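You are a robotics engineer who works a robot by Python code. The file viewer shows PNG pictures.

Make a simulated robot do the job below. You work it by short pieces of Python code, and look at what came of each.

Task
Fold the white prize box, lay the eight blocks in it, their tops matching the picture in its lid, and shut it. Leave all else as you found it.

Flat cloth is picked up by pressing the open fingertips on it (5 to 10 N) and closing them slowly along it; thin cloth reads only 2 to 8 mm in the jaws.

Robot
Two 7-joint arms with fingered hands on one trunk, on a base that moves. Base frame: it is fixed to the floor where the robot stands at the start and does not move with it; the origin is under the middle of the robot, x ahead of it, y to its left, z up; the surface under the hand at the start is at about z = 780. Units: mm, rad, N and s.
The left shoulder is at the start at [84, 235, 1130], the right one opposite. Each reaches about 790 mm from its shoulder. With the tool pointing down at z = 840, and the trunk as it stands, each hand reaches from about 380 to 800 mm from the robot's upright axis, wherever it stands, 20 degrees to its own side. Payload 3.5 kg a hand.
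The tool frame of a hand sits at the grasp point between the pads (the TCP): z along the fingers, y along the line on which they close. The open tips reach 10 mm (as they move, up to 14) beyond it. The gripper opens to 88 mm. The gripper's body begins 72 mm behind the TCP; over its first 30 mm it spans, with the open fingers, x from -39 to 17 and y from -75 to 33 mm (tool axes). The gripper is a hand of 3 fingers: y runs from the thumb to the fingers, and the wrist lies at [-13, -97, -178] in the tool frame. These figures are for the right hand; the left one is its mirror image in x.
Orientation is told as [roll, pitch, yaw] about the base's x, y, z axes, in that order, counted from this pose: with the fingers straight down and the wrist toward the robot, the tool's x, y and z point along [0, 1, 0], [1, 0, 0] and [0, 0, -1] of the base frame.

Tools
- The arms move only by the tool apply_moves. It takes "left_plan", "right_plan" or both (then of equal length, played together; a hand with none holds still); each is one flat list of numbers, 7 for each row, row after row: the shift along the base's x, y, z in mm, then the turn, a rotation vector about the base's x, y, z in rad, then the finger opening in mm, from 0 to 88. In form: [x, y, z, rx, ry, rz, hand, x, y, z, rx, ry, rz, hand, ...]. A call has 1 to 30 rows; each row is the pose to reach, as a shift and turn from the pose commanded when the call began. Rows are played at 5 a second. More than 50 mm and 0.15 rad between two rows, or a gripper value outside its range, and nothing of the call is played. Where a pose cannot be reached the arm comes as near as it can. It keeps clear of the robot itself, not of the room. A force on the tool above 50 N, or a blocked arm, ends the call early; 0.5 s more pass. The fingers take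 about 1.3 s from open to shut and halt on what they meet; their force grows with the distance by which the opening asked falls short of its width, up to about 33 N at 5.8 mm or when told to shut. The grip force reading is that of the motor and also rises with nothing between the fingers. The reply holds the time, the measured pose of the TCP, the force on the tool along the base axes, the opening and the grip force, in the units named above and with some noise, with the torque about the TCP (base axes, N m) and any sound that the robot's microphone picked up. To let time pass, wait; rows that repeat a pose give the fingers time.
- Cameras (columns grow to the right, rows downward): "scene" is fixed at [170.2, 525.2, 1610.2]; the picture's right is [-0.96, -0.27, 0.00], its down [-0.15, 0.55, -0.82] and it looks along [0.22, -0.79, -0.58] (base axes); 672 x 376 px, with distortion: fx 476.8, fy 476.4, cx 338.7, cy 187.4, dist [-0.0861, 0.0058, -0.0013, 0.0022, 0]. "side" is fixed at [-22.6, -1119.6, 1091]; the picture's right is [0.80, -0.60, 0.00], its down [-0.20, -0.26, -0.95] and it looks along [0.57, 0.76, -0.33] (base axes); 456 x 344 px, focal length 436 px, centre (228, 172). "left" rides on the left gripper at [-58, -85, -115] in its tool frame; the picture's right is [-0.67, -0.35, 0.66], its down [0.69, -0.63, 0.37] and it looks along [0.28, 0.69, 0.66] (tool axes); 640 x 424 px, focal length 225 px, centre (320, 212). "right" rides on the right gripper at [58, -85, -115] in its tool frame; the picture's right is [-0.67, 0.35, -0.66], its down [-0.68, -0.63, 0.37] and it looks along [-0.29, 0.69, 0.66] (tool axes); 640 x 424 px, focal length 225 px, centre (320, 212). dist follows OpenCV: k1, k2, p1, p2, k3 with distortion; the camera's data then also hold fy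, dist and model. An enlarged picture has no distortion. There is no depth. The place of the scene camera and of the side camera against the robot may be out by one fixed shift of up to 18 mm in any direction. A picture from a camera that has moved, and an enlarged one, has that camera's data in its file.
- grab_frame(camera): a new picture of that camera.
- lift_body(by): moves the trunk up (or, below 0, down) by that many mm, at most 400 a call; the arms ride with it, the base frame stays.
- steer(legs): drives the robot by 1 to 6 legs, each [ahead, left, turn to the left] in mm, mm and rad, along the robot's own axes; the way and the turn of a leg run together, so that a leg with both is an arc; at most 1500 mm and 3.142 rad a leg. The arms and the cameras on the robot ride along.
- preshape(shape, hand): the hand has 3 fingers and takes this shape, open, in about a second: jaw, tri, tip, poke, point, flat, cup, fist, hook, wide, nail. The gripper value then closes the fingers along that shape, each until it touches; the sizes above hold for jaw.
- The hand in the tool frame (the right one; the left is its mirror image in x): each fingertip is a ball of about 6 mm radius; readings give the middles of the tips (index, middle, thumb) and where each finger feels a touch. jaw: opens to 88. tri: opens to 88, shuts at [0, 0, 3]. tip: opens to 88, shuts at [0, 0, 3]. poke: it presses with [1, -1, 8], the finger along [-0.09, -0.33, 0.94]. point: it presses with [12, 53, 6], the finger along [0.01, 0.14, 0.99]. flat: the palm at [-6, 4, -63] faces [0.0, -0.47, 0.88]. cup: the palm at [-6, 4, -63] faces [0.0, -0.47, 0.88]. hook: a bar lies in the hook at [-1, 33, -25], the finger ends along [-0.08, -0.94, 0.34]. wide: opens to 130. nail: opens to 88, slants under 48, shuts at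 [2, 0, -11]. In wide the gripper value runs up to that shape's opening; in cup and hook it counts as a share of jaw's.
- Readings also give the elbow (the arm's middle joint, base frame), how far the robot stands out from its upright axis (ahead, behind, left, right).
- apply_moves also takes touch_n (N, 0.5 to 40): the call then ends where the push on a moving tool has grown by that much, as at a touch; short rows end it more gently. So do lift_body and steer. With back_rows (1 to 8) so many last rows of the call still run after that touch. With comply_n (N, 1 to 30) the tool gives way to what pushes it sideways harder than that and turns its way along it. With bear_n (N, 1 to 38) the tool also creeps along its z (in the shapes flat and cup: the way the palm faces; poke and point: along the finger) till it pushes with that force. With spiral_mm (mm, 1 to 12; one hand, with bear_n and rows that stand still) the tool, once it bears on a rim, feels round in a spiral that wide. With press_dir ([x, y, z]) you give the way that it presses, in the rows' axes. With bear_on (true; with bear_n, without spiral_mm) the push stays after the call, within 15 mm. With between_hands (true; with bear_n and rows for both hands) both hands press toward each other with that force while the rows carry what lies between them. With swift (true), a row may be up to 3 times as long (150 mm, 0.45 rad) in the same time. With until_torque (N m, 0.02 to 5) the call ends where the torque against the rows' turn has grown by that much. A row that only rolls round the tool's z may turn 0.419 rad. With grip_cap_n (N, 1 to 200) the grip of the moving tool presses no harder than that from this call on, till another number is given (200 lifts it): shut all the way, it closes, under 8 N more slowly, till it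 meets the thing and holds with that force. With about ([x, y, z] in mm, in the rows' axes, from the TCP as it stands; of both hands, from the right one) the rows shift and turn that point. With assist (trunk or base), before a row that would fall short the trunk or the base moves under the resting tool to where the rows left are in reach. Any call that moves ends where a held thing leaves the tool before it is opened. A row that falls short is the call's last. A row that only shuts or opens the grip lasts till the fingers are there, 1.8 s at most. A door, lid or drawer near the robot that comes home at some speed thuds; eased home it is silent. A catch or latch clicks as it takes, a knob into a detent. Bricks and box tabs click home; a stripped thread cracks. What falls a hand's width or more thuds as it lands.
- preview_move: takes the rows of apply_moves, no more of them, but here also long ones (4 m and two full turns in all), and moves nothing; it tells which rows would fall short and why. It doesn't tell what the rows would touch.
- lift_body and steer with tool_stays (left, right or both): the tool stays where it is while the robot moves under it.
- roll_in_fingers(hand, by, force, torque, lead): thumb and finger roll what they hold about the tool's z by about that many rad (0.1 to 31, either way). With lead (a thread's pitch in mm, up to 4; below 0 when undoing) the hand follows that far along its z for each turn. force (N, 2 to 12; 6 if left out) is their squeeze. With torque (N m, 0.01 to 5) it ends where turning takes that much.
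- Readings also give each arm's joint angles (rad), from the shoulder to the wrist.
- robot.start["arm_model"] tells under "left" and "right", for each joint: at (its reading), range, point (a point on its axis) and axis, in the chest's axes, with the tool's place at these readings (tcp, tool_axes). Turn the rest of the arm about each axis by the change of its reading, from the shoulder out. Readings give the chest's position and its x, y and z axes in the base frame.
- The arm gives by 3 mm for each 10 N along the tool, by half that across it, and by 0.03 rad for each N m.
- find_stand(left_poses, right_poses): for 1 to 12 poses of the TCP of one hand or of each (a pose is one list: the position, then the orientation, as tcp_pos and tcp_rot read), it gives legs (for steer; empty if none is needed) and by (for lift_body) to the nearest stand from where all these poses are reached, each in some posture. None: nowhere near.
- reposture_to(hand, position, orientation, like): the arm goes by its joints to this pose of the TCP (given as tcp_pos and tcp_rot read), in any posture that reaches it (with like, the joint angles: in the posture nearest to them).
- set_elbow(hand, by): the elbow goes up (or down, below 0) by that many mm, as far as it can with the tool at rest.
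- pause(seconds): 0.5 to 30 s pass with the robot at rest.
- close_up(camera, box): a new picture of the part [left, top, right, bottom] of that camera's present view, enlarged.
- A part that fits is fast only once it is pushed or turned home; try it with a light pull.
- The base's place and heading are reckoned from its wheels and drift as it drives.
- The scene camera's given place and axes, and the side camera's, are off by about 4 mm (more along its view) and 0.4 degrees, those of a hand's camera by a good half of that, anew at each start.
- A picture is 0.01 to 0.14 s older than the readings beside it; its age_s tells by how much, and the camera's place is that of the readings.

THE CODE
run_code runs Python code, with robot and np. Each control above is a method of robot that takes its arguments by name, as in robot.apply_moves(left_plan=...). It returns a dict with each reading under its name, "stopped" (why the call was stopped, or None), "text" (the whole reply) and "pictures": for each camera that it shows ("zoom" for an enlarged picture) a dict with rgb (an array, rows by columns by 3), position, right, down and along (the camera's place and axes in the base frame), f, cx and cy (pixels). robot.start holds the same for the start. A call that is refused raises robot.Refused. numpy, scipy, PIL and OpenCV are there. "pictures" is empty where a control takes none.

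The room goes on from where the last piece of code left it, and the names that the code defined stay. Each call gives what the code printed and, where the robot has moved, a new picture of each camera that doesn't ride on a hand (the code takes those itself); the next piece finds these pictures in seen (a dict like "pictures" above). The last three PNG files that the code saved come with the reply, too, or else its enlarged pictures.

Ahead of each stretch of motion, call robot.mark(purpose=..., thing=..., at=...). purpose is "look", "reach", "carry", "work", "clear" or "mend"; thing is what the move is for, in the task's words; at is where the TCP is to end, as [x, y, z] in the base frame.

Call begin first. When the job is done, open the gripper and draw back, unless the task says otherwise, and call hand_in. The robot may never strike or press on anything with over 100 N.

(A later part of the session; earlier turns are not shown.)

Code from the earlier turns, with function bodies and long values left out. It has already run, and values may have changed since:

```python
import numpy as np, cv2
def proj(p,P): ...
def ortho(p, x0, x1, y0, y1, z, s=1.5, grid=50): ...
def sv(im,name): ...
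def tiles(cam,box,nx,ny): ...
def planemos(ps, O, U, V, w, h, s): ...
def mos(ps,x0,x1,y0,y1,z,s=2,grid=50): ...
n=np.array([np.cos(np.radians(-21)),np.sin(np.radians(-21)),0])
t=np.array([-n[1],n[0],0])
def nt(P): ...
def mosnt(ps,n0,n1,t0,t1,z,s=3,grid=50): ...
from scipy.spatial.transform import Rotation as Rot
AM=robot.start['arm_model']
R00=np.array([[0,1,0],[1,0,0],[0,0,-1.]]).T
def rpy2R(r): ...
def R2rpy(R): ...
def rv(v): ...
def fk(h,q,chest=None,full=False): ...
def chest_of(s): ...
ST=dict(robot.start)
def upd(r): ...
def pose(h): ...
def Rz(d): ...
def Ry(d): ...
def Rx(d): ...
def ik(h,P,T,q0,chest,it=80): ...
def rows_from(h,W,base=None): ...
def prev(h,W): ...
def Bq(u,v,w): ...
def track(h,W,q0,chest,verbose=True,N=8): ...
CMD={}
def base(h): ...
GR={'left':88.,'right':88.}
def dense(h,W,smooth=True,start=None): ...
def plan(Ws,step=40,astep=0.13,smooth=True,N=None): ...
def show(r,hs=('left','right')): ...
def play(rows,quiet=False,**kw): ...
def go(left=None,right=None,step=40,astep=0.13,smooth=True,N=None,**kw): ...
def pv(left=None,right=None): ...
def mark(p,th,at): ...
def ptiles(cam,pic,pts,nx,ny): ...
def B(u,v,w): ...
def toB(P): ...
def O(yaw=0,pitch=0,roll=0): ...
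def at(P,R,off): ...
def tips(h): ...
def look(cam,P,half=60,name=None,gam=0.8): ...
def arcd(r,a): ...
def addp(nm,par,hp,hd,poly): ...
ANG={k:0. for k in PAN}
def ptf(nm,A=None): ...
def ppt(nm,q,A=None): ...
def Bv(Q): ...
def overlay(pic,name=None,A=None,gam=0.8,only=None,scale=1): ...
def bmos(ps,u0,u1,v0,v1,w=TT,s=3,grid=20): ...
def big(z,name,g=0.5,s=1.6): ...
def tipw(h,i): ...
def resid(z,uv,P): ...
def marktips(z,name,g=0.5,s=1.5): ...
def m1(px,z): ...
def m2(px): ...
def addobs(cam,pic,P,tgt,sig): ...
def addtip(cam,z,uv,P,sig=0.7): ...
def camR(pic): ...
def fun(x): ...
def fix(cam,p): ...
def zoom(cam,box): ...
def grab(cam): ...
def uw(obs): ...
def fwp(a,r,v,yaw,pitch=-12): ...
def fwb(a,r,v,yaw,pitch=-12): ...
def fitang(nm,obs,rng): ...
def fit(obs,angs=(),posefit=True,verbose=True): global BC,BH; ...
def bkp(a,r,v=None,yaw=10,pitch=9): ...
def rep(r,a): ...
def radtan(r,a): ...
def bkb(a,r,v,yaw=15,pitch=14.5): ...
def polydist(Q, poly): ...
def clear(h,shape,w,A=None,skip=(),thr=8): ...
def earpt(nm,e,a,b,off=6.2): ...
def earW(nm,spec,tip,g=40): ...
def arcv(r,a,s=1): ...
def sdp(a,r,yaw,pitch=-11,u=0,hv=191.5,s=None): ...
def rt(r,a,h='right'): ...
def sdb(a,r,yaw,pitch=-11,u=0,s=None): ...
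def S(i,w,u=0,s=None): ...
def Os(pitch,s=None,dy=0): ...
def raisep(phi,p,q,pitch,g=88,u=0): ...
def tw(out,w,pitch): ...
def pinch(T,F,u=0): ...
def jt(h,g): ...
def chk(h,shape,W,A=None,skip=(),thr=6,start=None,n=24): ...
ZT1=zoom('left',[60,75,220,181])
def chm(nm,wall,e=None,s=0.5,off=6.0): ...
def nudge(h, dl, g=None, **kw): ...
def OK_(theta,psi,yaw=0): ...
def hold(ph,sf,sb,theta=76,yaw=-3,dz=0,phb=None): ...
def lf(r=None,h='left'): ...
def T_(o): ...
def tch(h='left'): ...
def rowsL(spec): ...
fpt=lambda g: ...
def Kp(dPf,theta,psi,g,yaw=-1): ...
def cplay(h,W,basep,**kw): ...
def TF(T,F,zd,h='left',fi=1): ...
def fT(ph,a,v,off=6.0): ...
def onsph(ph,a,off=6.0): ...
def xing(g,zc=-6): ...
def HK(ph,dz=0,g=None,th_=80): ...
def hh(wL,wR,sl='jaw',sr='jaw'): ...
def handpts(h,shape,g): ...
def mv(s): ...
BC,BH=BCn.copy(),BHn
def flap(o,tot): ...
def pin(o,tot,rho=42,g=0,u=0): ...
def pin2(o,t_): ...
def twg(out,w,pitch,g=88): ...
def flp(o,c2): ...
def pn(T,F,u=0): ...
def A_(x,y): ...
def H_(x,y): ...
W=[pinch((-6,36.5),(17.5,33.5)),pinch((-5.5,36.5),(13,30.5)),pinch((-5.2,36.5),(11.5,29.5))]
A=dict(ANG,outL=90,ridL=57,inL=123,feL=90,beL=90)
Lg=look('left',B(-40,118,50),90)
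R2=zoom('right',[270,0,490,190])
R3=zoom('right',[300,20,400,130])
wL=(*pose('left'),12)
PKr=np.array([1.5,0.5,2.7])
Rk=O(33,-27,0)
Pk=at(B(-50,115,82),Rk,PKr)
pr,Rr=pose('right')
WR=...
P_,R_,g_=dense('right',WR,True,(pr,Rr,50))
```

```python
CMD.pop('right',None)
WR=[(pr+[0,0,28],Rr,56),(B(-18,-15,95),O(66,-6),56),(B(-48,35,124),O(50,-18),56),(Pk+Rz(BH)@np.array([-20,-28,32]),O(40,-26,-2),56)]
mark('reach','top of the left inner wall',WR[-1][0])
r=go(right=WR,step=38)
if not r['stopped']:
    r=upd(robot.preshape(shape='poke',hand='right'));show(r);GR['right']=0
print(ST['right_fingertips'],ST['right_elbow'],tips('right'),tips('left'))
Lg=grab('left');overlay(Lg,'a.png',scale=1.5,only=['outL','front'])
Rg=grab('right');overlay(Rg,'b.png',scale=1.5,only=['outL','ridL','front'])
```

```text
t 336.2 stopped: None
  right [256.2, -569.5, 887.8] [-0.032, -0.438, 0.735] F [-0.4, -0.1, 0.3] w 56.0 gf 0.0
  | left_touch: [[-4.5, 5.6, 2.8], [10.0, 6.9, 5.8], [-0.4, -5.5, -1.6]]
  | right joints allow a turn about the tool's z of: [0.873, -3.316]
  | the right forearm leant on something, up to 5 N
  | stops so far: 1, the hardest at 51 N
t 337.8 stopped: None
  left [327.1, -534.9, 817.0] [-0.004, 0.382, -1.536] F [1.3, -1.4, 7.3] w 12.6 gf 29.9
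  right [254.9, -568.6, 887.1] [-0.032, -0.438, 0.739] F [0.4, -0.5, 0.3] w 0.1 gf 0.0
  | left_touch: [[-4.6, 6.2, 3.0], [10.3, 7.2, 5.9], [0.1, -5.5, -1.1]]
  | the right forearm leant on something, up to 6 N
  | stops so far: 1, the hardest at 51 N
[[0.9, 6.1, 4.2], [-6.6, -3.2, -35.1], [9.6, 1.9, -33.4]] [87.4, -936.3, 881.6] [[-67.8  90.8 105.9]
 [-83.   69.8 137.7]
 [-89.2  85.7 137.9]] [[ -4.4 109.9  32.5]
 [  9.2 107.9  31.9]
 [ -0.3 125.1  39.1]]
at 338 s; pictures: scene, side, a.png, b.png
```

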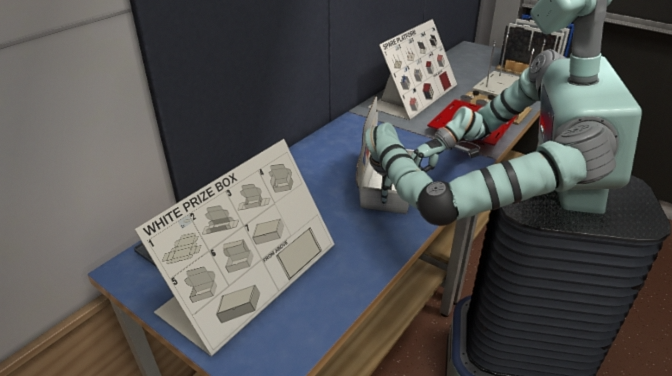

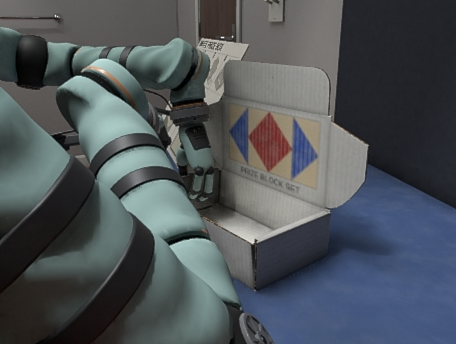

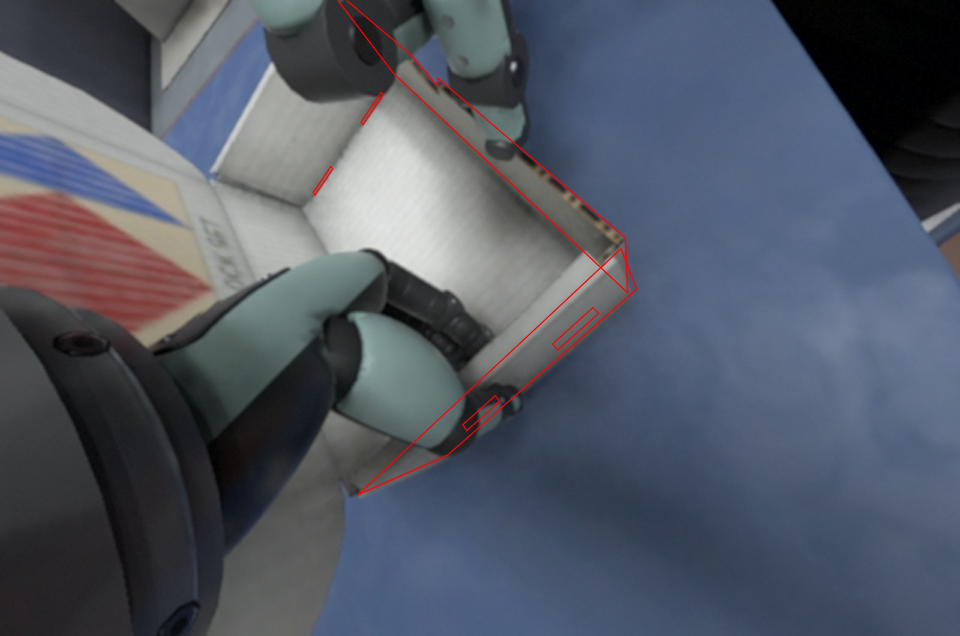

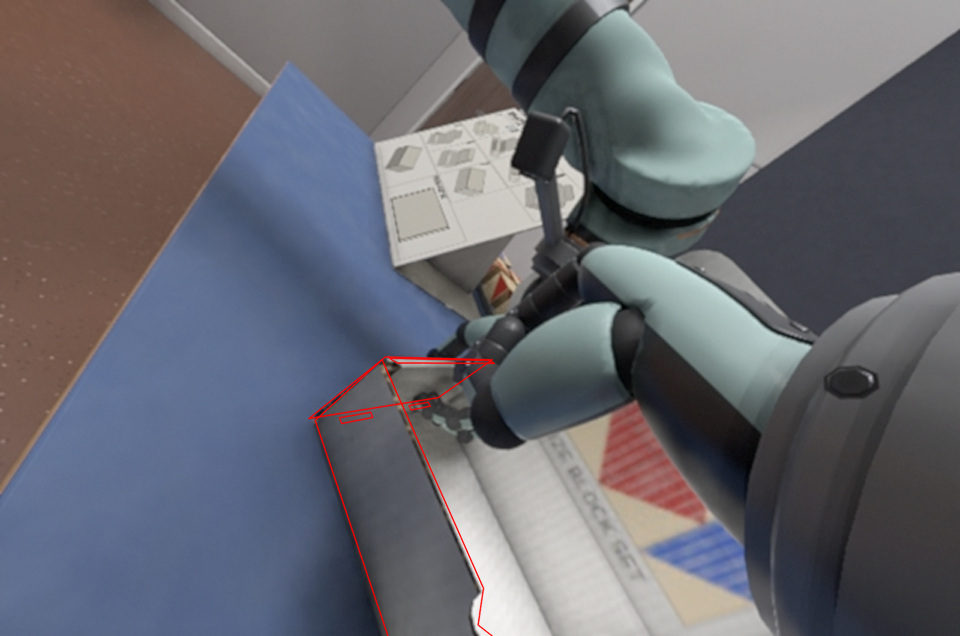

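```python
p_,T_2,pts,_=fk('right',ST['right_joint angles'],chest_of(ST),True);print(pts.round(),ST['right_joint angles'],ST['chest position'])
z=zoom('scene',[410,70,560,180]);sv((255*(np.asarray(z['rgb'])/255.)**0.7).astype(np.uint8),'a.png')
pD=grab('side');sv((255*(np.asarray(pD['rgb'])/255.)**0.7).astype(np.uint8),'b.png')
Lg=grab('left');sv((255*(np.asarray(Lg['rgb'])/255.)**0.6).astype(np.uint8),'c.png')
print(proj(z,pts[3]),proj(z,pts[4]),proj(z,pts[5]))
```

```text
[[ -94. -784. 1116.]
 [ -78. -849. 1118.]
 [ -32. -882. 1047.]
 [  89. -934.  881.]
 [ 120. -848.  910.]
 [ 138. -682. 1009.]
 [ 175. -650.  983.]] [0.665, 0.463, -0.833, 2.293, 0.536, -1.48, 1.063] [-140.3, -615.0, 1121.5]
[310.28843495 193.99562687] [279.11500428 204.13363788] [265.35916387 187.26343157]
at 338 s; pictures: a.png, b.png, c.png
```

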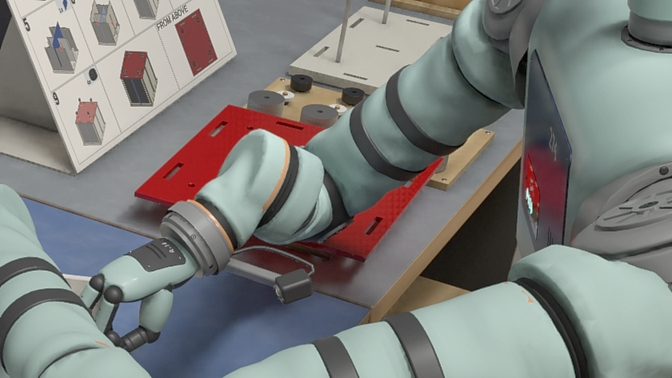

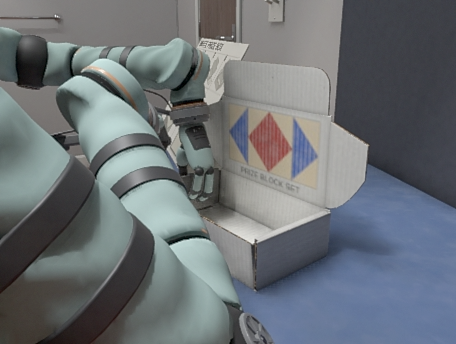

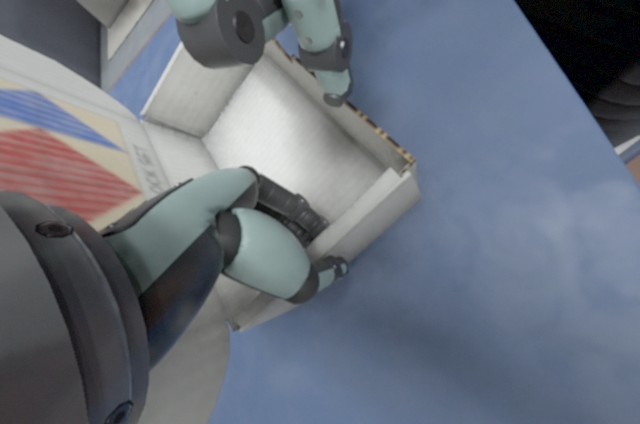

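```python
mark('mend','right elbow: lift it off the red panel',pose('right')[0])
r=upd(robot.set_elbow(hand='right',by=90));show(r);print(ST['right_elbow'],ST['right_joint angles'])
z=zoom('scene',[410,70,560,180]);sv((255*(np.asarray(z['rgb'])/255.)**0.7).astype(np.uint8),'a.png')
s0=np.asarray(robot.start['pictures']['scene']['rgb']).astype(np.uint8);s1=np.asarray(grab('scene')['rgb']).astype(np.uint8)
sv(np.vstack([cv2.resize(s[60:180,400:580],None,fx=4,fy=4,interpolation=cv2.INTER_CUBIC) for s in(s0,s1)]),'b.png')
```

```text
t 338.8 stopped: None
  left [326.8, -535.0, 817.1] [-0.002, 0.382, -1.536] F [2.0, 0.1, 6.3] w 12.4 gf 30.1
  right [256.0, -568.8, 887.0] [-0.032, -0.439, 0.737] F [0.6, 0.3, -0.6] w 0.1 gf 0.0
  | left_touch: [[-4.8, 5.9, 3.4], [11.5, 7.1, 6.4], [-0.1, -5.9, -1.5]]
  | the right forearm leant on something, up to 6 N
  | stops so far: 1, the hardest at 51 N
[160.5, -968.7, 970.8] [1.016, 0.698, -1.169, 2.306, 0.501, -1.421, 1.515]
at 339 s; pictures: scene, side, a.png, b.png
```

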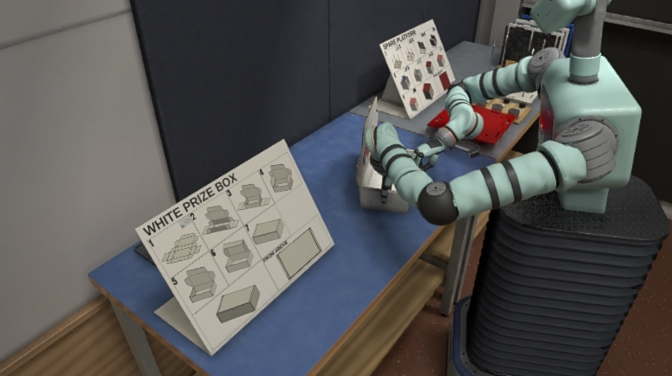

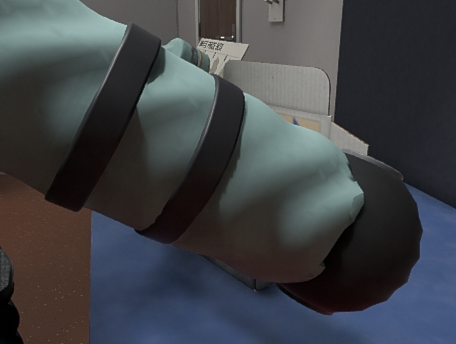

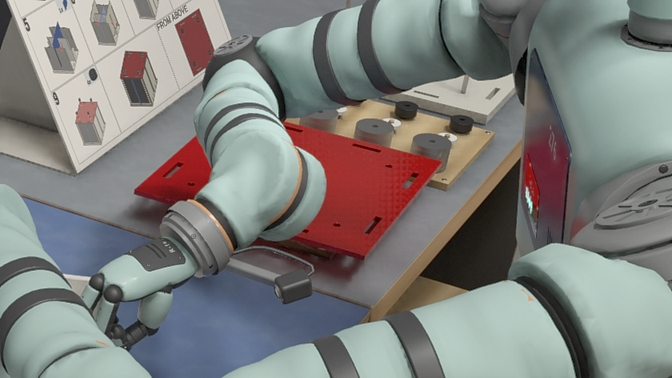

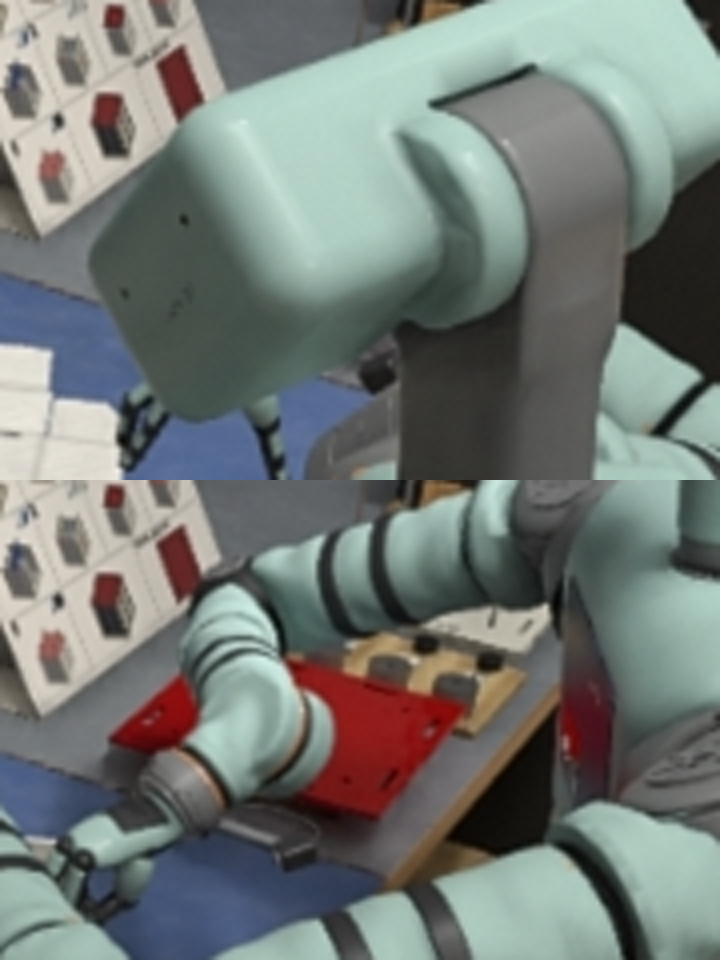

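```python
c=[]
for k,v in list(globals().items()):
    if isinstance(v,dict) and 'rgb' in v and 'position' in v:
        pz=np.asarray(v['position']);P=np.array([200,-1060,820.]);uv=proj(v,P);H,W=v['rgb'].shape[:2]
        if 0<uv[0]<W and 0<uv[1]<H and (P-pz)@v['along']>0: c.append((k,pz.round().tolist(),round(v['f']),uv.round().tolist()))
for x in c: print(x)
```

```text
('S0', [170.0, 525.0, 1610.0], 477, [449.0, 122.0])
('z', [166.0, 538.0, 1619.0], 1600, [199.0, 179.0])
('L2', [265.0, -420.0, 902.0], 529, [169.0, 7.0])
('pL', [262.0, -366.0, 947.0], 225, [302.0, 53.0])
at 339 s; pictures: none, as the robot has not moved
```

```python
CMD.pop('right',None);GR['right']=0
Rk=O(40,-26,-2);PKr=np.array(ST['right_fingertips'][0]);print(PKr)
Pk=at(B(-49,114,88),Rk,PKr)
print(hh((*pose('left'),12),(Pk-[0,0,12],Rk,0),'jaw','poke'))
mark('reach','top of the left inner wall',Pk)
r=go(right=[(Pk+Rz(BH)@np.array([-6,-6,10]),Rk,0),(Pk,Rk,0)],step=14);print(ST['right_elbow'],ST['right_fingertips'][0],tips('right')[0])
Lg=look('left',B(-50,116,72),60);overlay(Lg,'a.png',scale=1.5,only=['ridL'])
Rg=look('right',B(-50,116,72),60);overlay(Rg,'b.png',scale=1.5,only=['ridL'],gam=0.6)
zs=look('scene',B(-50,116,72),25);overlay(zs,'c.png',scale=1.5,only=['ridL'],gam=0.7)
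print([ (proj(p,tipw('right',0))*1.5).round() for p in(Lg,Rg,zs)])
```

```text
[2.3 1.1 3.4]
(14, 'palm', 'md2')
t 339.7 stopped: None
  right [277.1, -543.5, 868.6] [-0.037, -0.451, 0.74] F [0.1, 0.0, 0.0] w 0.1 gf 0.0
  | left_touch: [[-4.5, 5.9, 3.7], [10.9, 6.4, 7.3], [0.2, -6.5, -1.6]]
  | right joints allow a turn about the tool's z of: [1.222, -2.269]
  | stops so far: 1, the hardest at 51 N
[167.5, -945.2, 963.7] [2.3, 1.1, 3.4] [-49.2 113.   85.9]
[array([367., 238.]), array([621., 265.]), array([520., 203.])]
at 340 s; pictures: scene, side, a.png, b.png, c.png
```

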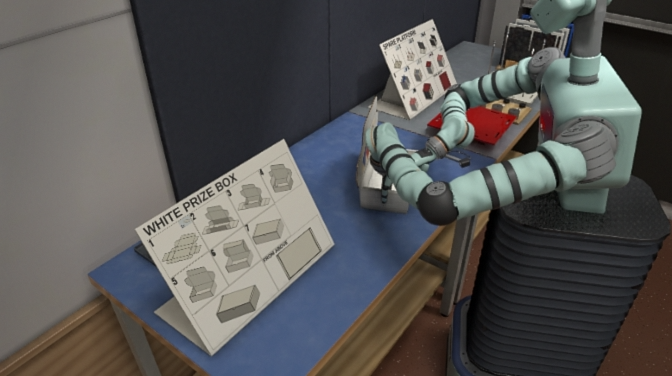

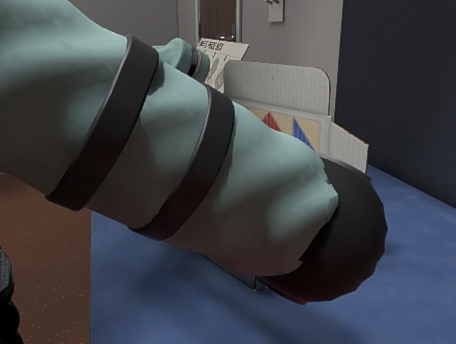

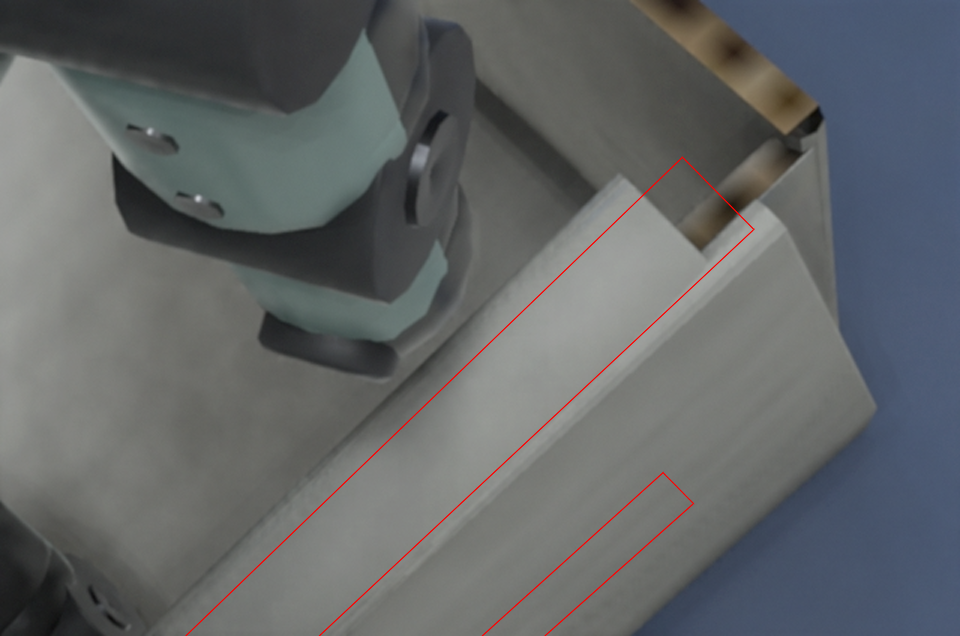

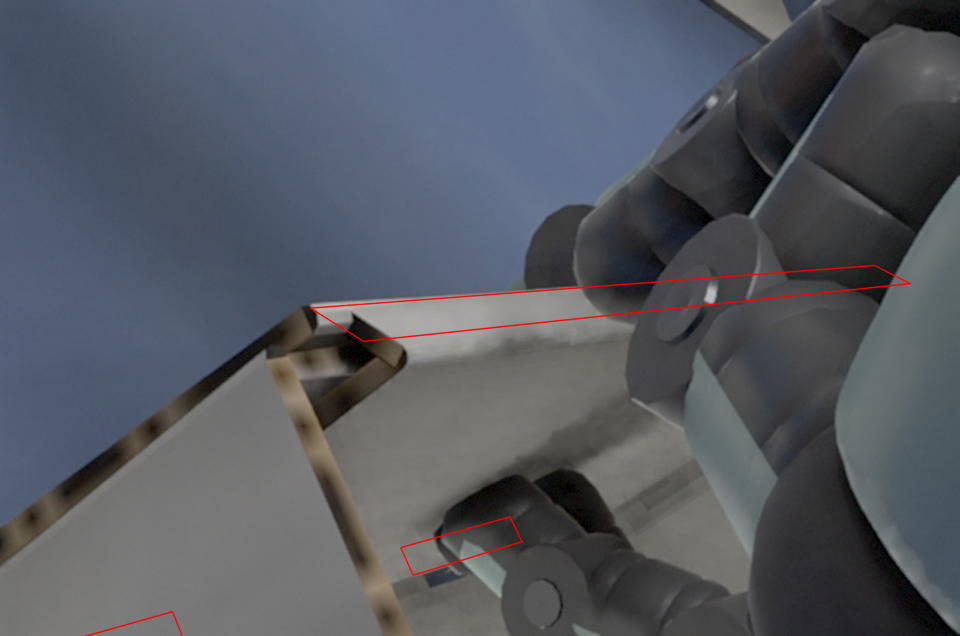

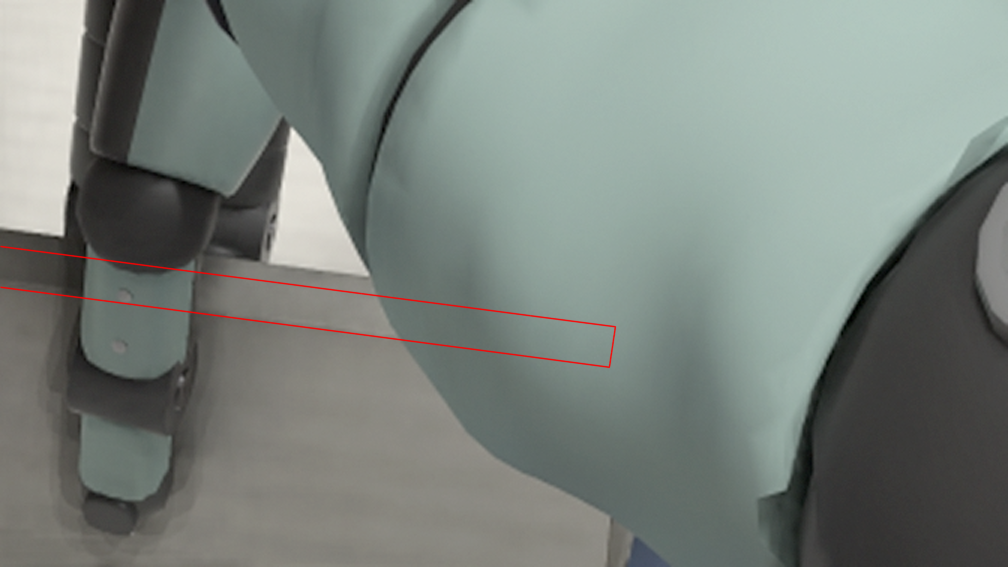

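```python
print('ridge high corner',T_([(Lg,A_(620,175)),(Rg,A_(406,355))]))
print('ridge root',T_([(Lg,A_(706,260)),(Rg,A_(353,313))]))
print('front top corner',T_([(Lg,A_(787,134)),(Rg,A_(292,360))]))
print(tips('right')[0],tips('left'),lf())
```

```text
ridge high corner (array([-60.9, 114.5,  70.6]), [0.3, 0.3])
ridge root (array([-60.7, 120.5,  67.5]), [0.5, 0.5])
front top corner (array([-68.8, 117.7,  66. ]), [0.7, 0.7])
[-49.2 113.   85.9] [[ -4.  109.8  32.4]
 [  8.9 107.9  32. ]
 [ -0.6 125.1  39.2]] (array([ 1.1, -0.2,  6.8]), array([-0.45, -0.02,  0.  ]))
at 340 s; pictures: none, as the robot has not moved
```

```python
e=B(-48,114.6,0)-tipw('right',0);e[2]=0
gL=float(GR['left']);rows=[];ll=[]
for i,d in enumerate((4,7,9,11,13,15,17,19,21,22.5,22.5,22.5)):
    rows+=[float(e[0]),float(e[1]),-d,0,0,0,0];ll+=[0,0,-min(2.5,0.35*i),0,0,0,gL]
mark('work','left inner wall of the box: press its tabs into the slots',pose('right')[0]+[0,0,-12])
r=upd(robot.apply_moves(right_plan=rows,left_plan=ll,touch_n=32,grip_cap_n=16));CMD.clear();show(r)
print(tips('right')[0],tips('left'),lf(h='right'),lf(),tch('right'),ST['right_elbow'])
Rg=look('right',B(-45,116,40),80);sv((255*(np.asarray(Rg['rgb'])/255.)**0.6).astype(np.uint8),'b.png')
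Lg=look('left',B(-50,116,72),60);sv((255*(np.asarray(Lg['rgb'])/255.)**0.7).astype(np.uint8),'a.png')
```

```text
t 342.6 stopped: None
  left [326.9, -535.6, 816.8] [0.001, 0.39, -1.532] F [1.6, 2.2, 9.4] w 13.7 gf 16.3
  right [276.5, -543.6, 856.4] [-0.037, -0.46, 0.742] F [-0.3, -2.9, 17.3] w 0.1 gf 0.2
  | left_mean force: [1.11, 2.69, 10.51]
  | left_touch: [[-5.3, 5.8, 3.0], [10.0, 5.9, 4.2], [0.6, -5.9, -0.8]]
  | right_mean force: [-0.48, -4.41, 18.62]
  | right_touch: [[1.2, 3.4, 7.7], -, -]
  | left joints allow a turn about the tool's z of: [1.571, -1.222]
  | right joints allow a turn about the tool's z of: [1.222, -2.269]
  | stops so far: 1, the hardest at 51 N
[-49.8 113.   73.8] [[ -4.3 109.3  32.4]
 [  9.  107.3  31.7]
 [  0.7 124.9  39.4]] (array([-0.4, -2.9, 17.3]), array([ 0.11, -0.08, -0.03])) (array([1.7, 2.1, 9.4]), array([-0.17, -0.  ,  0.03])) [array([-46. , 114.6,  71. ]), None, None] [162.5, -944.4, 962.1]
at 343 s; pictures: scene, side, b.png, a.png
```

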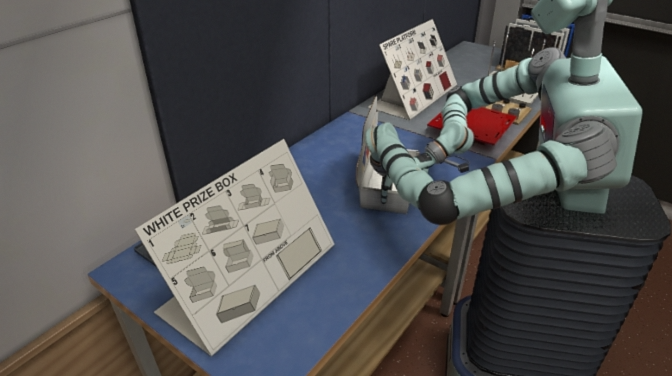

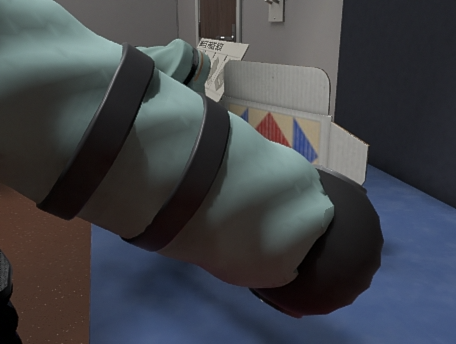

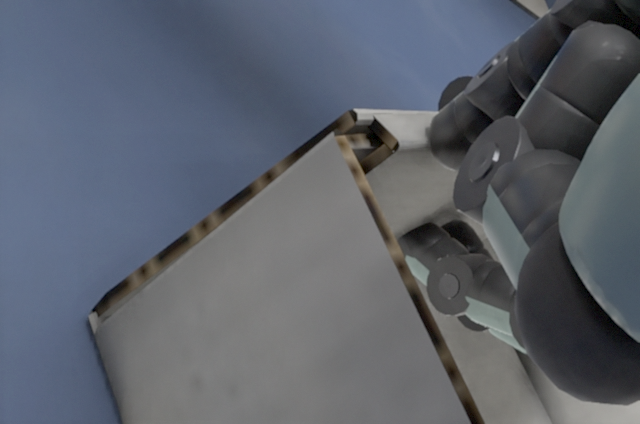

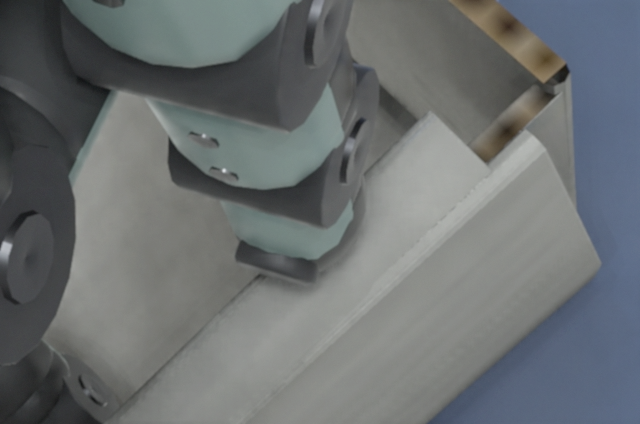

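```python
rows=nudge('right',[(0,0.6,-1.5,0),(0,1.2,-3,0),(0,1.6,-4.5,0),(0,2,-6,0),(0,2,-7.5,0),(0,2,-8.5,0),(0,2,-8.5,0),(0,2,-8.5,0)])
r=upd(robot.apply_moves(right_plan=rows,touch_n=18));show(r)
print(tips('right')[0],tips('left'),lf(h='right'),lf(),tch('right'),ST['right_elbow'])
Rg=look('right',B(-45,116,40),80);sv((255*(np.asarray(Rg['rgb'])/255.)**0.6).astype(np.uint8),'b.png')
Lg=look('left',B(-50,116,72),60);sv((255*(np.asarray(Lg['rgb'])/255.)**0.7).astype(np.uint8),'a.png')
```

```text
t 345.1 stopped: None
  left [326.9, -533.9, 815.6] [0.001, 0.39, -1.532] F [4.0, 4.9, 6.9] w 13.9 gf 16.1
  right [277.4, -542.7, 853.2] [-0.037, -0.473, 0.742] F [-0.8, -7.4, 35.1] w 0.1 gf 0.0
  | left_mean force: [3.38, 4.86, 7.58]
  | left_touch: [[-5.0, 6.7, 2.8], [9.3, 5.8, 3.9], [-0.5, -5.6, -1.1]]
  | right_mean force: [-1.01, -7.26, 34.94]
  | right_touch: [[1.5, 4.7, 7.6], -, -]
  | right joints allow a turn about the tool's z of: [1.222, -2.269]
  | heard: click, click
  | stops so far: 1, the hardest at 51 N
[-47.3 113.   70.9] [[ -4.2 109.8  31. ]
 [  9.4 107.9  29.9]
 [  0.8 126.6  38.2]] (array([-1.1, -7.4, 35.1]), array([ 0.18, -0.16, -0.05])) (array([4.2, 4.7, 6.9]), array([-0.21,  0.03,  0.  ])) [array([-44.4, 116.4,  68.5]), None, None] [162.1, -945.9, 955.6]
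at 345 s; pictures: scene, side, b.png, a.png
```

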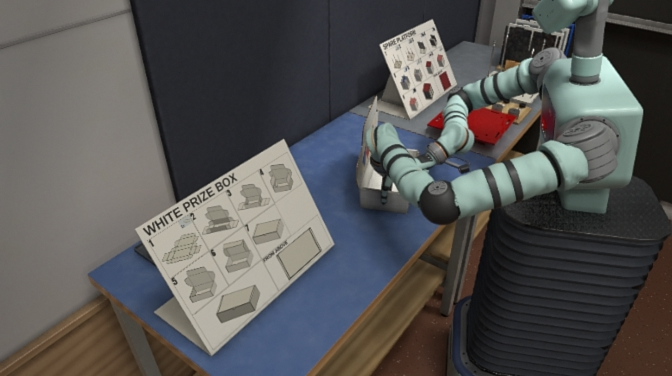

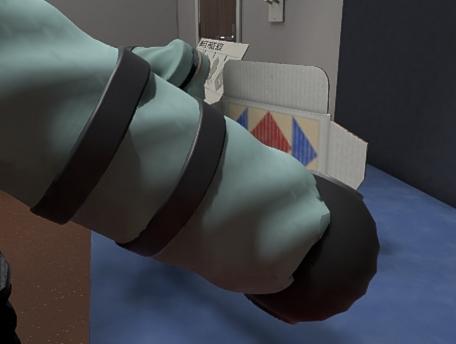

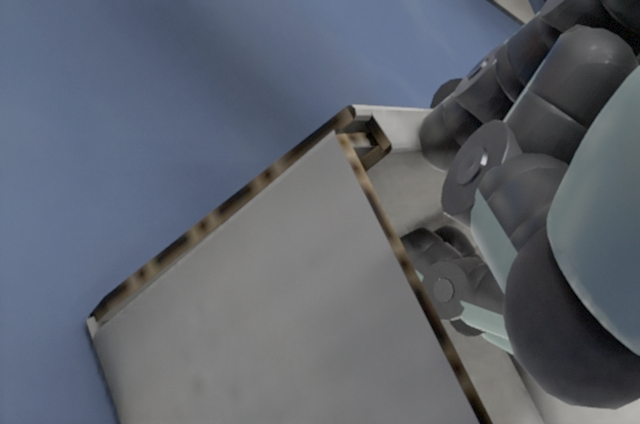

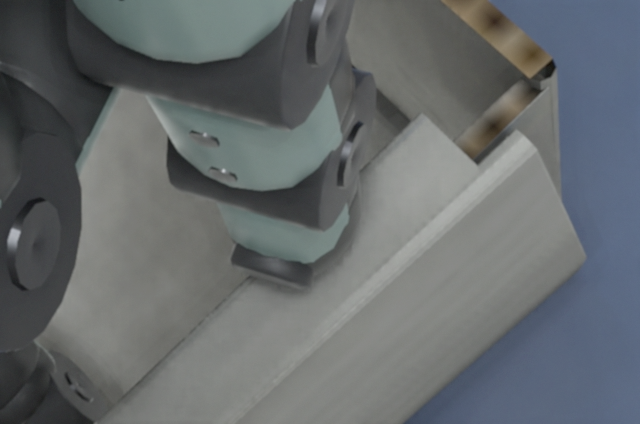

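```python
ANG.update(outL=90,ridL=90,inL=90,feL=90,beL=90)
PT=n*840+t*0;PT=np.array([PT[0],PT[1],800.]) if len(PT)==2 else PT+[0,0,800]
c=[]
for k,v in list(globals().items()):
    vs=[(k,v)] if isinstance(v,dict) else ([(k+'[%d]'%i,x) for i,x in enumerate(v)] if isinstance(v,(list,tuple)) and len(v)<30 else [])
    for kk,x in vs:
        if isinstance(x,dict) and 'rgb' in x and 'position' in x:
            pz=np.asarray(x['position']);uv=proj(x,PT);H,W=x['rgb'].shape[:2]
            if 0<uv[0]<W and 0<uv[1]<H and (PT-pz)@x['along']>0: c.append((kk,nt(pz).tolist(),round(x['f']),uv.round().tolist()))
for x in c: print(x)
print(n,t,AM['left']['range'],AM['right']['range'])
sv((255*(np.asarray(ZT1['rgb'])/255.)**0.6).astype(np.uint8),'a.png')
print({k:v for k,v in ST.items() if not k.startswith(('left','right'))})
```

```text
112, 109, 105],
        ...,
        [ 31,  29,  26],
        [ 31,  29,  25],
        [ 30,  28,  24]],

       ...,

       [[ 89,  67,  47],
        [ 86,  65,  45],
        [ 88,  67,  47],
        ...,
        [ 72,  49,  36],
        [ 72,  49,  36],
        [ 72,  48,  35]],

       [[ 87,  65,  46],
        [ 88,  67,  47],
        [ 87,  66,  46],
        ...,
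        [ 71,  48,  35],
        [ 70,  47,  34],
        [ 72,  49,  36]],

       [[ 88,  66,  46],
        [ 89,  67,  48],
        [ 89,  68,  48],
        ...,
        [ 70,  46,  35],
        [ 70,  47,  35],
        [ 69,  47,  34]]], shape=(376, 672, 3), dtype=uint8)}, 'right': {'position': array([  72.2, -510.4, 1015.8]), 'right': array([ 0.3493, -0.6708,  0.6543]), 'down': array([-0.6302, -0.6849, -0.3657]), 'along': array([ 0.6934, -0.2846, -0.662 ]), 'f': 224.8, 'cx': 320.0, 'cy': 212.0, 'age_s': 0.039, 'rgb': array([[[ 89,  61,  49],
        [ 86,  59,  49],
        [ 84,  60,  51],
        ...,
        [ 51,  51,  58],
        [ 51,  51,  58],
        [ 50,  51,  58]],

       [[ 88,  60,  49],
        [ 86,  59,  49],
        [ 85,  60,  51],
        ...,
        [ 50,  50,  57],
        [ 51,  51,  59],
        [ 50,  51,  58]],

       [[ 85,  58,  47],
        [ 85,  58,  46],
        [ 85,  60,  49],
        ...,
        [ 51,  52,  59],
        [ 50,  51,  58],
        [ 47,  50,  56]],

       ...,

       [[125, 112, 111],
        [124, 111, 110],
        [124, 111, 110],
        ...,
        [ 31,  23,  20],
        [ 32,  24,  22],
        [ 32,  25,  23]],

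       [[128, 115, 114],
        [128, 115, 114],
        [127, 114, 113],
        ...,
        [ 34,  25,  23],
        [ 32,  24,  22],
        [ 33,  25,  23]],

       [[130, 117, 117],
        [128, 115, 115],
        [127, 114, 113],
        ...,
        [ 32,  23,  21],
        [ 33,  25,  22],
        [ 33,  25,  22]]], shape=(424, 640, 3), dtype=uint8)}, 'left': {'position': array([ 429.5,  -60.9, 1118.9]), 'right': array([-0.3509, -0.6695, -0.6548]), 'down': array([-0.6296,  0.6862, -0.3643]), 'along': array([ 0.6931,  0.2844, -0.6623]), 'f': 224.8, 'cx': 320.0, 'cy': 212.0, 'age_s': 0.016, 'rgb': array([[[111, 112, 113],
        [112, 111, 113],
        [111, 111, 113],
        ...,
        [164, 163, 158],
        [164, 164, 159],
        [162, 163, 159]],

       [[112, 112, 112],
        [112, 112, 113],
        [110, 111, 111],
        ...,
        [164, 164, 159],
        [162, 163, 158],
        [162, 163, 158]],

       [[112, 112, 111],
        [111, 112, 112],
        [111, 111, 111],
        ...,
        [162, 163, 158],
        [161, 162, 157],
        [163, 164, 159]],

       ...,

       [[ 36,  36,  36],
        [ 35,  35,  36],
        [ 36,  35,  37],
        ...,
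        [ 71,  86, 113],
        [ 71,  87, 113],
        [ 71,  87, 114]],

       [[ 36,  35,  36],
        [ 37,  36,  37],
        [ 35,  33,  36],
        ...,
        [ 74,  88, 115],
        [ 73,  88, 114],
        [ 73,  88, 115]],

       [[ 36,  34,  36],
        [ 36,  35,  37],
        [ 35,  33,  37],
        ...,
        [ 72,  87, 113],
        [ 74,  89, 115],
        [ 73,  88, 114]]], shape=(424, 640, 3), dtype=uint8)}, 'side': {'position': array([  -22.6, -1119.6,  1091. ]), 'right': array([ 0.7996, -0.6005,  0.    ]), 'down': array([-0.1954, -0.2602, -0.9456]), 'along': array([ 0.5678,  0.7561, -0.3254]), 'f': 435.6, 'cx': 228.0, 'cy': 172.0, 'age_s': 0.1, 'rgb': array([[[161, 187, 185],
        [157, 184, 181],
        [158, 181, 176],
        ...,
        [ 36,  38,  44],
        [ 36,  38,  44],
        [ 35,  36,  42]],

       [[158, 186, 183],
        [158, 185, 182],
        [158, 184, 180],
        ...,
        [ 37,  38,  44],
        [ 37,  38,  44],
        [ 36,  37,  43]],

       [[161, 190, 186],
        [159, 187, 184],
        [159, 187, 183],
        ...,
        [ 36,  37,  43],
        [ 36,  37,  43],
        [ 36,  37,  42]],

       ...,

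       [[  7,   4,   4],
        [  5,   3,   3],
        [  5,   3,   3],
        ...,
        [ 69,  87, 126],
        [ 68,  86, 125],
        [ 69,  86, 126]],

       [[  5,   3,   4],
        [  4,   2,   2],
        [  2,   0,   0],
        ...,
        [ 70,  88, 127],
        [ 69,  87, 127],
        [ 68,  86, 126]],

       [[  4,   3,   3],
        [  4,   3,   2],
        [  3,   2,   2],
        ...,
        [ 71,  89, 128],
        [ 70,  88, 128],
        [ 68,  86, 126]]], shape=(344, 456, 3), dtype=uint8)}}, 'arm_model': {'left': {'at': [1.5146, 0.54192, -0.92537, 1.8312, 1.66173, -2.28499, 2.18393], 'range': [[-1.15192, 2.96706], [-0.40143, 2.56563], [-2.56563, 2.56563], [0.03491, 2.51327], [-2.86234, 2.86234], [-2.86234, 2.86234], [-3.00197, 3.00197]], 'point': [[37.9, 174.7, 0.7], [57.8, 236.6, 18.6], [145.3, 258.7, 20.4], [356.2, 283.8, 34.3], [381.8, 197.2, 66.6], [375.4, 13.1, 128.7], [415.6, 13.0, 91.2]], 'axis': [[0.0003, -0.9558, -0.2941], [0.0544, -0.2937, 0.9544], [-0.9694, -0.2447, -0.0201], [0.1006, -0.3212, -0.9416], [0.0332, 0.947, -0.3195], [-0.8488, 0.4982, -0.1771], [-0.7308, 0.0015, 0.6826]], 'slides': [False, False, False, False, False, False, False], 'tcp': [501.5, 0.1, -29.7], 'tool_axes': [[0.0002, 1.0, -0.002], [0.985, 0.0001, 0.1728], [0.1728, -0.002, -0.985]]}, 'right': {'at': [-0.8203, 0.64752, 1.1692, 2.08741, 2.03558, -1.53222, -0.07819], 'range': [[-1.15192, 2.96706], [-0.40143, 2.56563], [-2.56563, 2.56563], [0.03491, 2.51327], [-2.86234, 2.86234], [-2.86234, 2.86234], [-3.00197, 3.00197]], 'point': [[37.8, -171.3, 1.2], [23.2, -236.8, 7.3], [-38.8, -283.4, -39.0], [-169.3, -416.5, -141.5], [-109.1, -485.7, -113.5], [40.6, -579.6, -32.4], [80.8, -579.7, -69.9]], 'axis': [[-0.0008, -0.9549, 0.2969], [-0.6831, 0.2174, 0.6972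], [-0.6869, -0.5155, -0.5123], [-0.5318, -0.124, 0.8377], [0.77, -0.4826, 0.4174], [0.3186, -0.8644, -0.3889], [0.731, -0.0022, -0.6824]], 'slides': [False, False, False, False, False, False, False], 'tcp': [166.8, -567.3, -190.8], 'tool_axes': [[0.001, 1.0, -0.0021], [0.9849, -0.0006, 0.1731], [0.1731, -0.0023, -0.9849]]}}, 'stopped in row 4 (right hand)': "the force on the tool changed by as much as was asked; the commanded pose now lies on the row's line, as far along as the tool got", 'stopped in row 7 (right hand)': 'the force on the tool passed its limit at 51 N (the readings are from after the stop); the commanded pose is now the measured one', 'stopped in row 5 (right hand)': "the force on the tool changed by as much as was asked; the commanded pose now lies on the row's line, as far along as the tool got", 'stopped in row 9 (right hand)': "the force on the tool changed by as much as was asked; the commanded pose now lies on the row's line, as far along as the tool got", 'stops so far': '1, the hardest at 51 N', 'stopped in row 4 (left hand)': 'the held thing left the tool; the commanded pose is now the measured one', 'stopped in row 10 (left hand)': 'the held thing left the tool; the commanded pose is now the measured one', 'stopped in row 8 (right hand)': "the force on the tool changed by as much as was asked; the commanded pose now lies on the row's line, as far along as the tool got", 'stopped in row 12 (left hand)': 'the held thing left the tool; the commanded pose is now the measured one', 'stopped in row 3 (left hand)': 'the held thing left the tool; the commanded pose is now the measured one', 'heard': 'click, click', 'stopped in row 7 (left hand)': "the force on the tool changed by as much as was asked; the commanded pose now lies on the row's line, as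 far along as the tool got", 'stopped in row 8 (left hand)': "the force on the tool changed by as much as was asked; the commanded pose now lies on the row's line, as far along as the tool got", 'stopped in row 2 (right hand)': 'the held thing left the tool; the commanded pose is now the measured one', 'the right forearm leant on something, up to 5 N': '', 'the right forearm leant on something, up to 6 N': ''}
at 345 s; pictures: a.png
```

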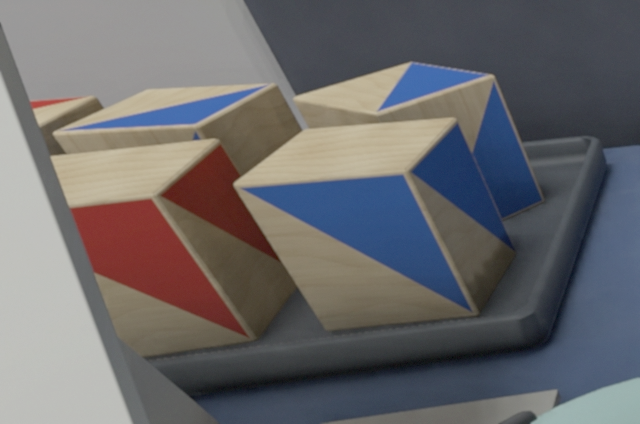

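```python
def bfk(h,Q,chest):
    m=AM[h];N=len(Q);R=np.tile(np.eye(3),(N,1,1));p=np.zeros((N,3));pts=[];axs=[]
    for i in range(7):
        a=np.array(m['axis'][i]);a=a/np.linalg.norm(a);c_=np.array(m['point'][i])
        pts.append(R@c_+p);axs.append(R@a)
        th=(Q[:,i]-m['at'][i])[:,None,None];K=np.array([[0,-a[2],a[1]],[a[2],0,-a[0]],[-a[1],a[0],0]])
        Ri=np.eye(3)+np.sin(th)*K+(1-np.cos(th))*(K@K)
        p=p+np.einsum('nij,nj->ni',R,c_-Ri@c_);R=R@Ri
    P=R@np.array(m['tcp'])+p;T=R@np.array(m['tool_axes']).T
    cp,cR=chest;pts=np.stack(pts,1)@cR.T+cp;axs=np.stack(axs,1)@cR.T
    return P@cR.T+cp,cR@T,pts,axs
def bik(h,P,T,Q0,chest,it=60):
    Q=Q0.copy();lo,hi=np.array(AM[h]['range']).T
    for i in range(it):
        p,t_,pts,axs=bfk(h,Q,chest)
        e=np.c_[(P-p)/300,Rot.from_matrix(T@t_.transpose(0,2,1)).as_rotvec()]
        J=np.concatenate([np.cross(axs,p[:,None]-pts).transpose(0,2,1)/300,axs.transpose(0,2,1)],1)
        dq=np.einsum('nji,nj->ni',J,np.linalg.solve(J@J.transpose(0,2,1)+0.003*np.eye(6),e[...,None])[...,0])
        m=np.abs(dq).max(1,keepdims=True);dq*=np.minimum(1,0.5/np.maximum(m,1e-9))
        Q=np.clip(Q+dq,lo+0.06,hi-0.06)
    return Q,np.linalg.norm(e,axis=1),pts
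# everything below in the table frame (n,t,z)
SG=np.array([[522,780],[675,1048],[726,780.]])
def dsign(X):
    q=X[...,[0,2]];d=np.full(X.shape[:-1],1e9);ins=np.ones(X.shape[:-1],bool)
    for a,b in((SG[0],SG[1]),(SG[1],SG[2]),(SG[2],SG[0])):
        e=b-a;s=np.clip((q-a)@e/(e@e),0,1);d=np.minimum(d,np.linalg.norm(q-a-s[...,None]*e,axis=-1));ins&=((q-a)@np.array([-e[1],e[0]]))<0
    d=np.where(ins,-d,d);dt=np.maximum(-174-X[...,1],X[...,1]-241)
    return np.where(dt>0,np.hypot(np.maximum(d,0),dt),np.maximum(d,dt))
def armpts(pts):
    o=[];rr=[]
    for i,j,ra,rb in((1,3,58,52),(3,5,52,46),(5,5,55,55)):
        for s in np.linspace(0,1,8 if i!=j else 1): o.append(pts[:,i]*(1-s)+pts[:,j]*s);rr.append(ra+(rb-ra)*s)
    return np.stack(o,1),np.array(rr)
def chestT(an,at_,hd,dz,pitch=9.8,off=20):
    R=Rz(hd)@Ry(pitch);return (np.array([an,at_,1121+dz])+Rz(hd)@np.array([off,0,0]),R)
def OT(yaw,pitch=0,roll=0): return Rz(yaw)@Ry(pitch)@Rx(roll)@R00
rng=np.random.default_rng(0)
def seeds(h,N):
    lo=np.array([0.2,0.2,-1.6,0.5,-2.5,-2.3,-2.0]);hi=np.array([2.2,1.8,0.3,2.2,2.5,-0.3,2.0]);return lo+(hi-lo)*rng.random((N,7))
def study(h,ch,targets,N=24):
    M=len(targets);P=np.repeat(np.array([w[0] for w in targets],float),N,0);T=np.repeat(np.array([w[1] for w in targets]),N,0)
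    Q,e,pts=bik(h,P,T,np.tile(seeds(h,N),(M,1)),ch)
    X,rr=armpts(pts);cl=np.minimum(dsign(X),955-X[...,0])-rr;cl=cl.min(1)
    hp,hr,hn=handpts(h,'jaw',60);out=[]
    for k,w in enumerate(targets):
        Y=hp@w[1].T+w[0];hc=(np.minimum(dsign(Y),955-Y[:,0])-hr).min()
        s=slice(k*N,(k+1)*N);ok=e[s]<0.01
        if not ok.any(): out.append((None,None,None,hc));continue
        j=np.argmax(np.where(ok,cl[s],-1e9));out.append((cl[s][j],Q[s][j],pts[s][j][3],hc))
    return out
BL=[(803,-110,0),(803,-37,0),(803,40,0),(797,113,0),(878,-103,40),(876,-22,8),(880,42,0),(868,118,30)]
import time as _t;t0=_t.time()
def table(h,ch,yaws=(-135,-90,-45,0,45,90),pitch=0):
    tg=[(np.array([b[0],b[1],828.]),OT(y,pitch)) for b in BL for y in yaws];o=study(h,ch,tg)
    for i,b in enumerate(BL): print(b,['  -- ' if x[0] is None else '%3d/%3d'%(x[0],x[3]) for x in o[i*len(yaws):(i+1)*len(yaws)]])
for st in((85,20,-70,250),(85,20,-70,150),(440,520,-90,200),(520,520,-90,100)):
    print(st);table('left',chestT(*st))
print(_t.time()-t0)
```

```text
(85, 20, -70, 250)
(803, -110, 0) ['  -- ', '  -- ', ' -3/-20', '-32/-25', '-21/ -6', '  -- ']
(803, -37, 0) ['  -- ', '  -- ', ' -2/-20', '-32/-25', '-14/ -6', '  -- ']
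(803, 40, 0) ['  -- ', '  -- ', ' -4/-20', '-32/-25', '-13/ -6', '  0/ 55']
(797, 113, 0) ['  -- ', '  -- ', '-11/-26', '-38/-31', '-19/-12', ' 13/ 49']
(878, -103, 40) ['  -- ', '  -- ', '  -- ', ' -2/ 22', '  -- ', '  -- ']
(876, -22, 8) ['  -- ', '  -- ', '  -- ', ' 11/ 24', '  -- ', '  -- ']
(880, 42, 0) ['  -- ', '  -- ', '  -- ', ' 14/ 20', ' -4/ 29', '  -- ']
(868, 118, 30) ['  -- ', '  -- ', '  -- ', '  4/ 32', ' 11/ 41', '  -- ']
(85, 20, -70, 150)
(803, -110, 0) ['  -- ', ' 33/ 25', '  0/-20', '-32/-25', '-17/ -6', '-18/ 55']
(803, -37, 0) ['  -- ', ' 34/ 25', '  3/-20', '-32/-25', '-13/ -6', '-12/ 55']
(803, 40, 0) ['  -- ', ' 29/ 25', '  2/-20', '-32/-25', '-13/ -6', '  0/ 55']
(797, 113, 0) ['  -- ', ' 18/ 19', ' -4/-26', '-38/-31', '-19/-12', ' 24/ 49']
(878, -103, 40) ['  -- ', '  -- ', ' 33/ 29', ' 20/ 22', '  9/ 31', '  -- ']
(876, -22, 8) ['  -- ', '  -- ', ' 34/ 31', ' 22/ 24', ' 24/ 33', '  -- ']
(880, 42, 0) ['  -- ', '  -- ', ' 32/ 27', ' 24/ 20', ' 31/ 29', '  -- ']
(868, 118, 30) ['  -- ', '  -- ', ' 21/ 39', ' 15/ 32', ' 28/ 41', ' 23/  4']
(440, 520, -90, 200)
(803, -110, 0) ['  -- ', ' 75/ 25', '  4/-20', '  -- ', '  -- ', '  -- ']
(803, -37, 0) [' 19/ 26', ' 75/ 25', '  4/-20', '-32/-25', '  -- ', '  -- ']
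(803, 40, 0) [' 19/ 26', ' 75/ 25', '  4/-20', '-32/-25', '-13/ -6', '  -- ']
(797, 113, 0) [' 25/ 32', ' 69/ 19', ' -1/-26', '-38/-31', '-19/-12', ' 44/ 49']
(878, -103, 40) ['  -- ', '  9/ 16', ' 78/ 29', '  -- ', '  -- ', '  -- ']
(876, -22, 8) ['-53/-46', ' 11/ 18', ' 76/ 31', ' 39/ 24', '  -- ', '  -- ']
(880, 42, 0) ['-57/-50', '  7/ 14', ' 79/ 27', ' 43/ 20', ' 62/ 29', '  -- ']
(868, 118, 30) ['-45/-38', ' 19/ 26', ' 68/ 39', ' 31/ 32', ' 50/ 41', ' 44/  4']
(520, 520, -90, 100)
(803, -110, 0) [' 19/ 26', ' 75/ 25', '  4/-20', '-32/-25', '  -- ', '  -- ']
(803, -37, 0) [' 19/ 26', ' 70/ 25', '  4/-20', '-32/-25', '-13/ -6', '  -- ']
(803, 40, 0) [' 19/ 26', ' 75/ 25', '  4/-20', '-32/-25', '-13/ -6', ' 50/ 55']
(797, 113, 0) [' 25/ 32', ' 69/ 19', ' -1/-26', '-38/-31', '-19/-12', ' 44/ 49']
(878, -103, 40) ['-55/-48', '  9/ 16', ' 78/ 29', ' 41/ 22', '  -- ', '  -- ']
(876, -22, 8) ['-53/-46', ' 11/ 18', ' 75/ 31', ' 39/ 24', ' 58/ 33', '  -- ']
(880, 42, 0) ['-57/-50', '  7/ 14', ' 79/ 27', ' 43/ 20', ' 60/ 29', ' 32/ -8']
(868, 118, 30) ['-45/-38', ' 19/ 26', ' 68/ 39', ' 31/ 32', ' 35/ 41', ' 12/  4']
5.118872404098511
at 345 s; pictures: none, as the robot has not moved
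```

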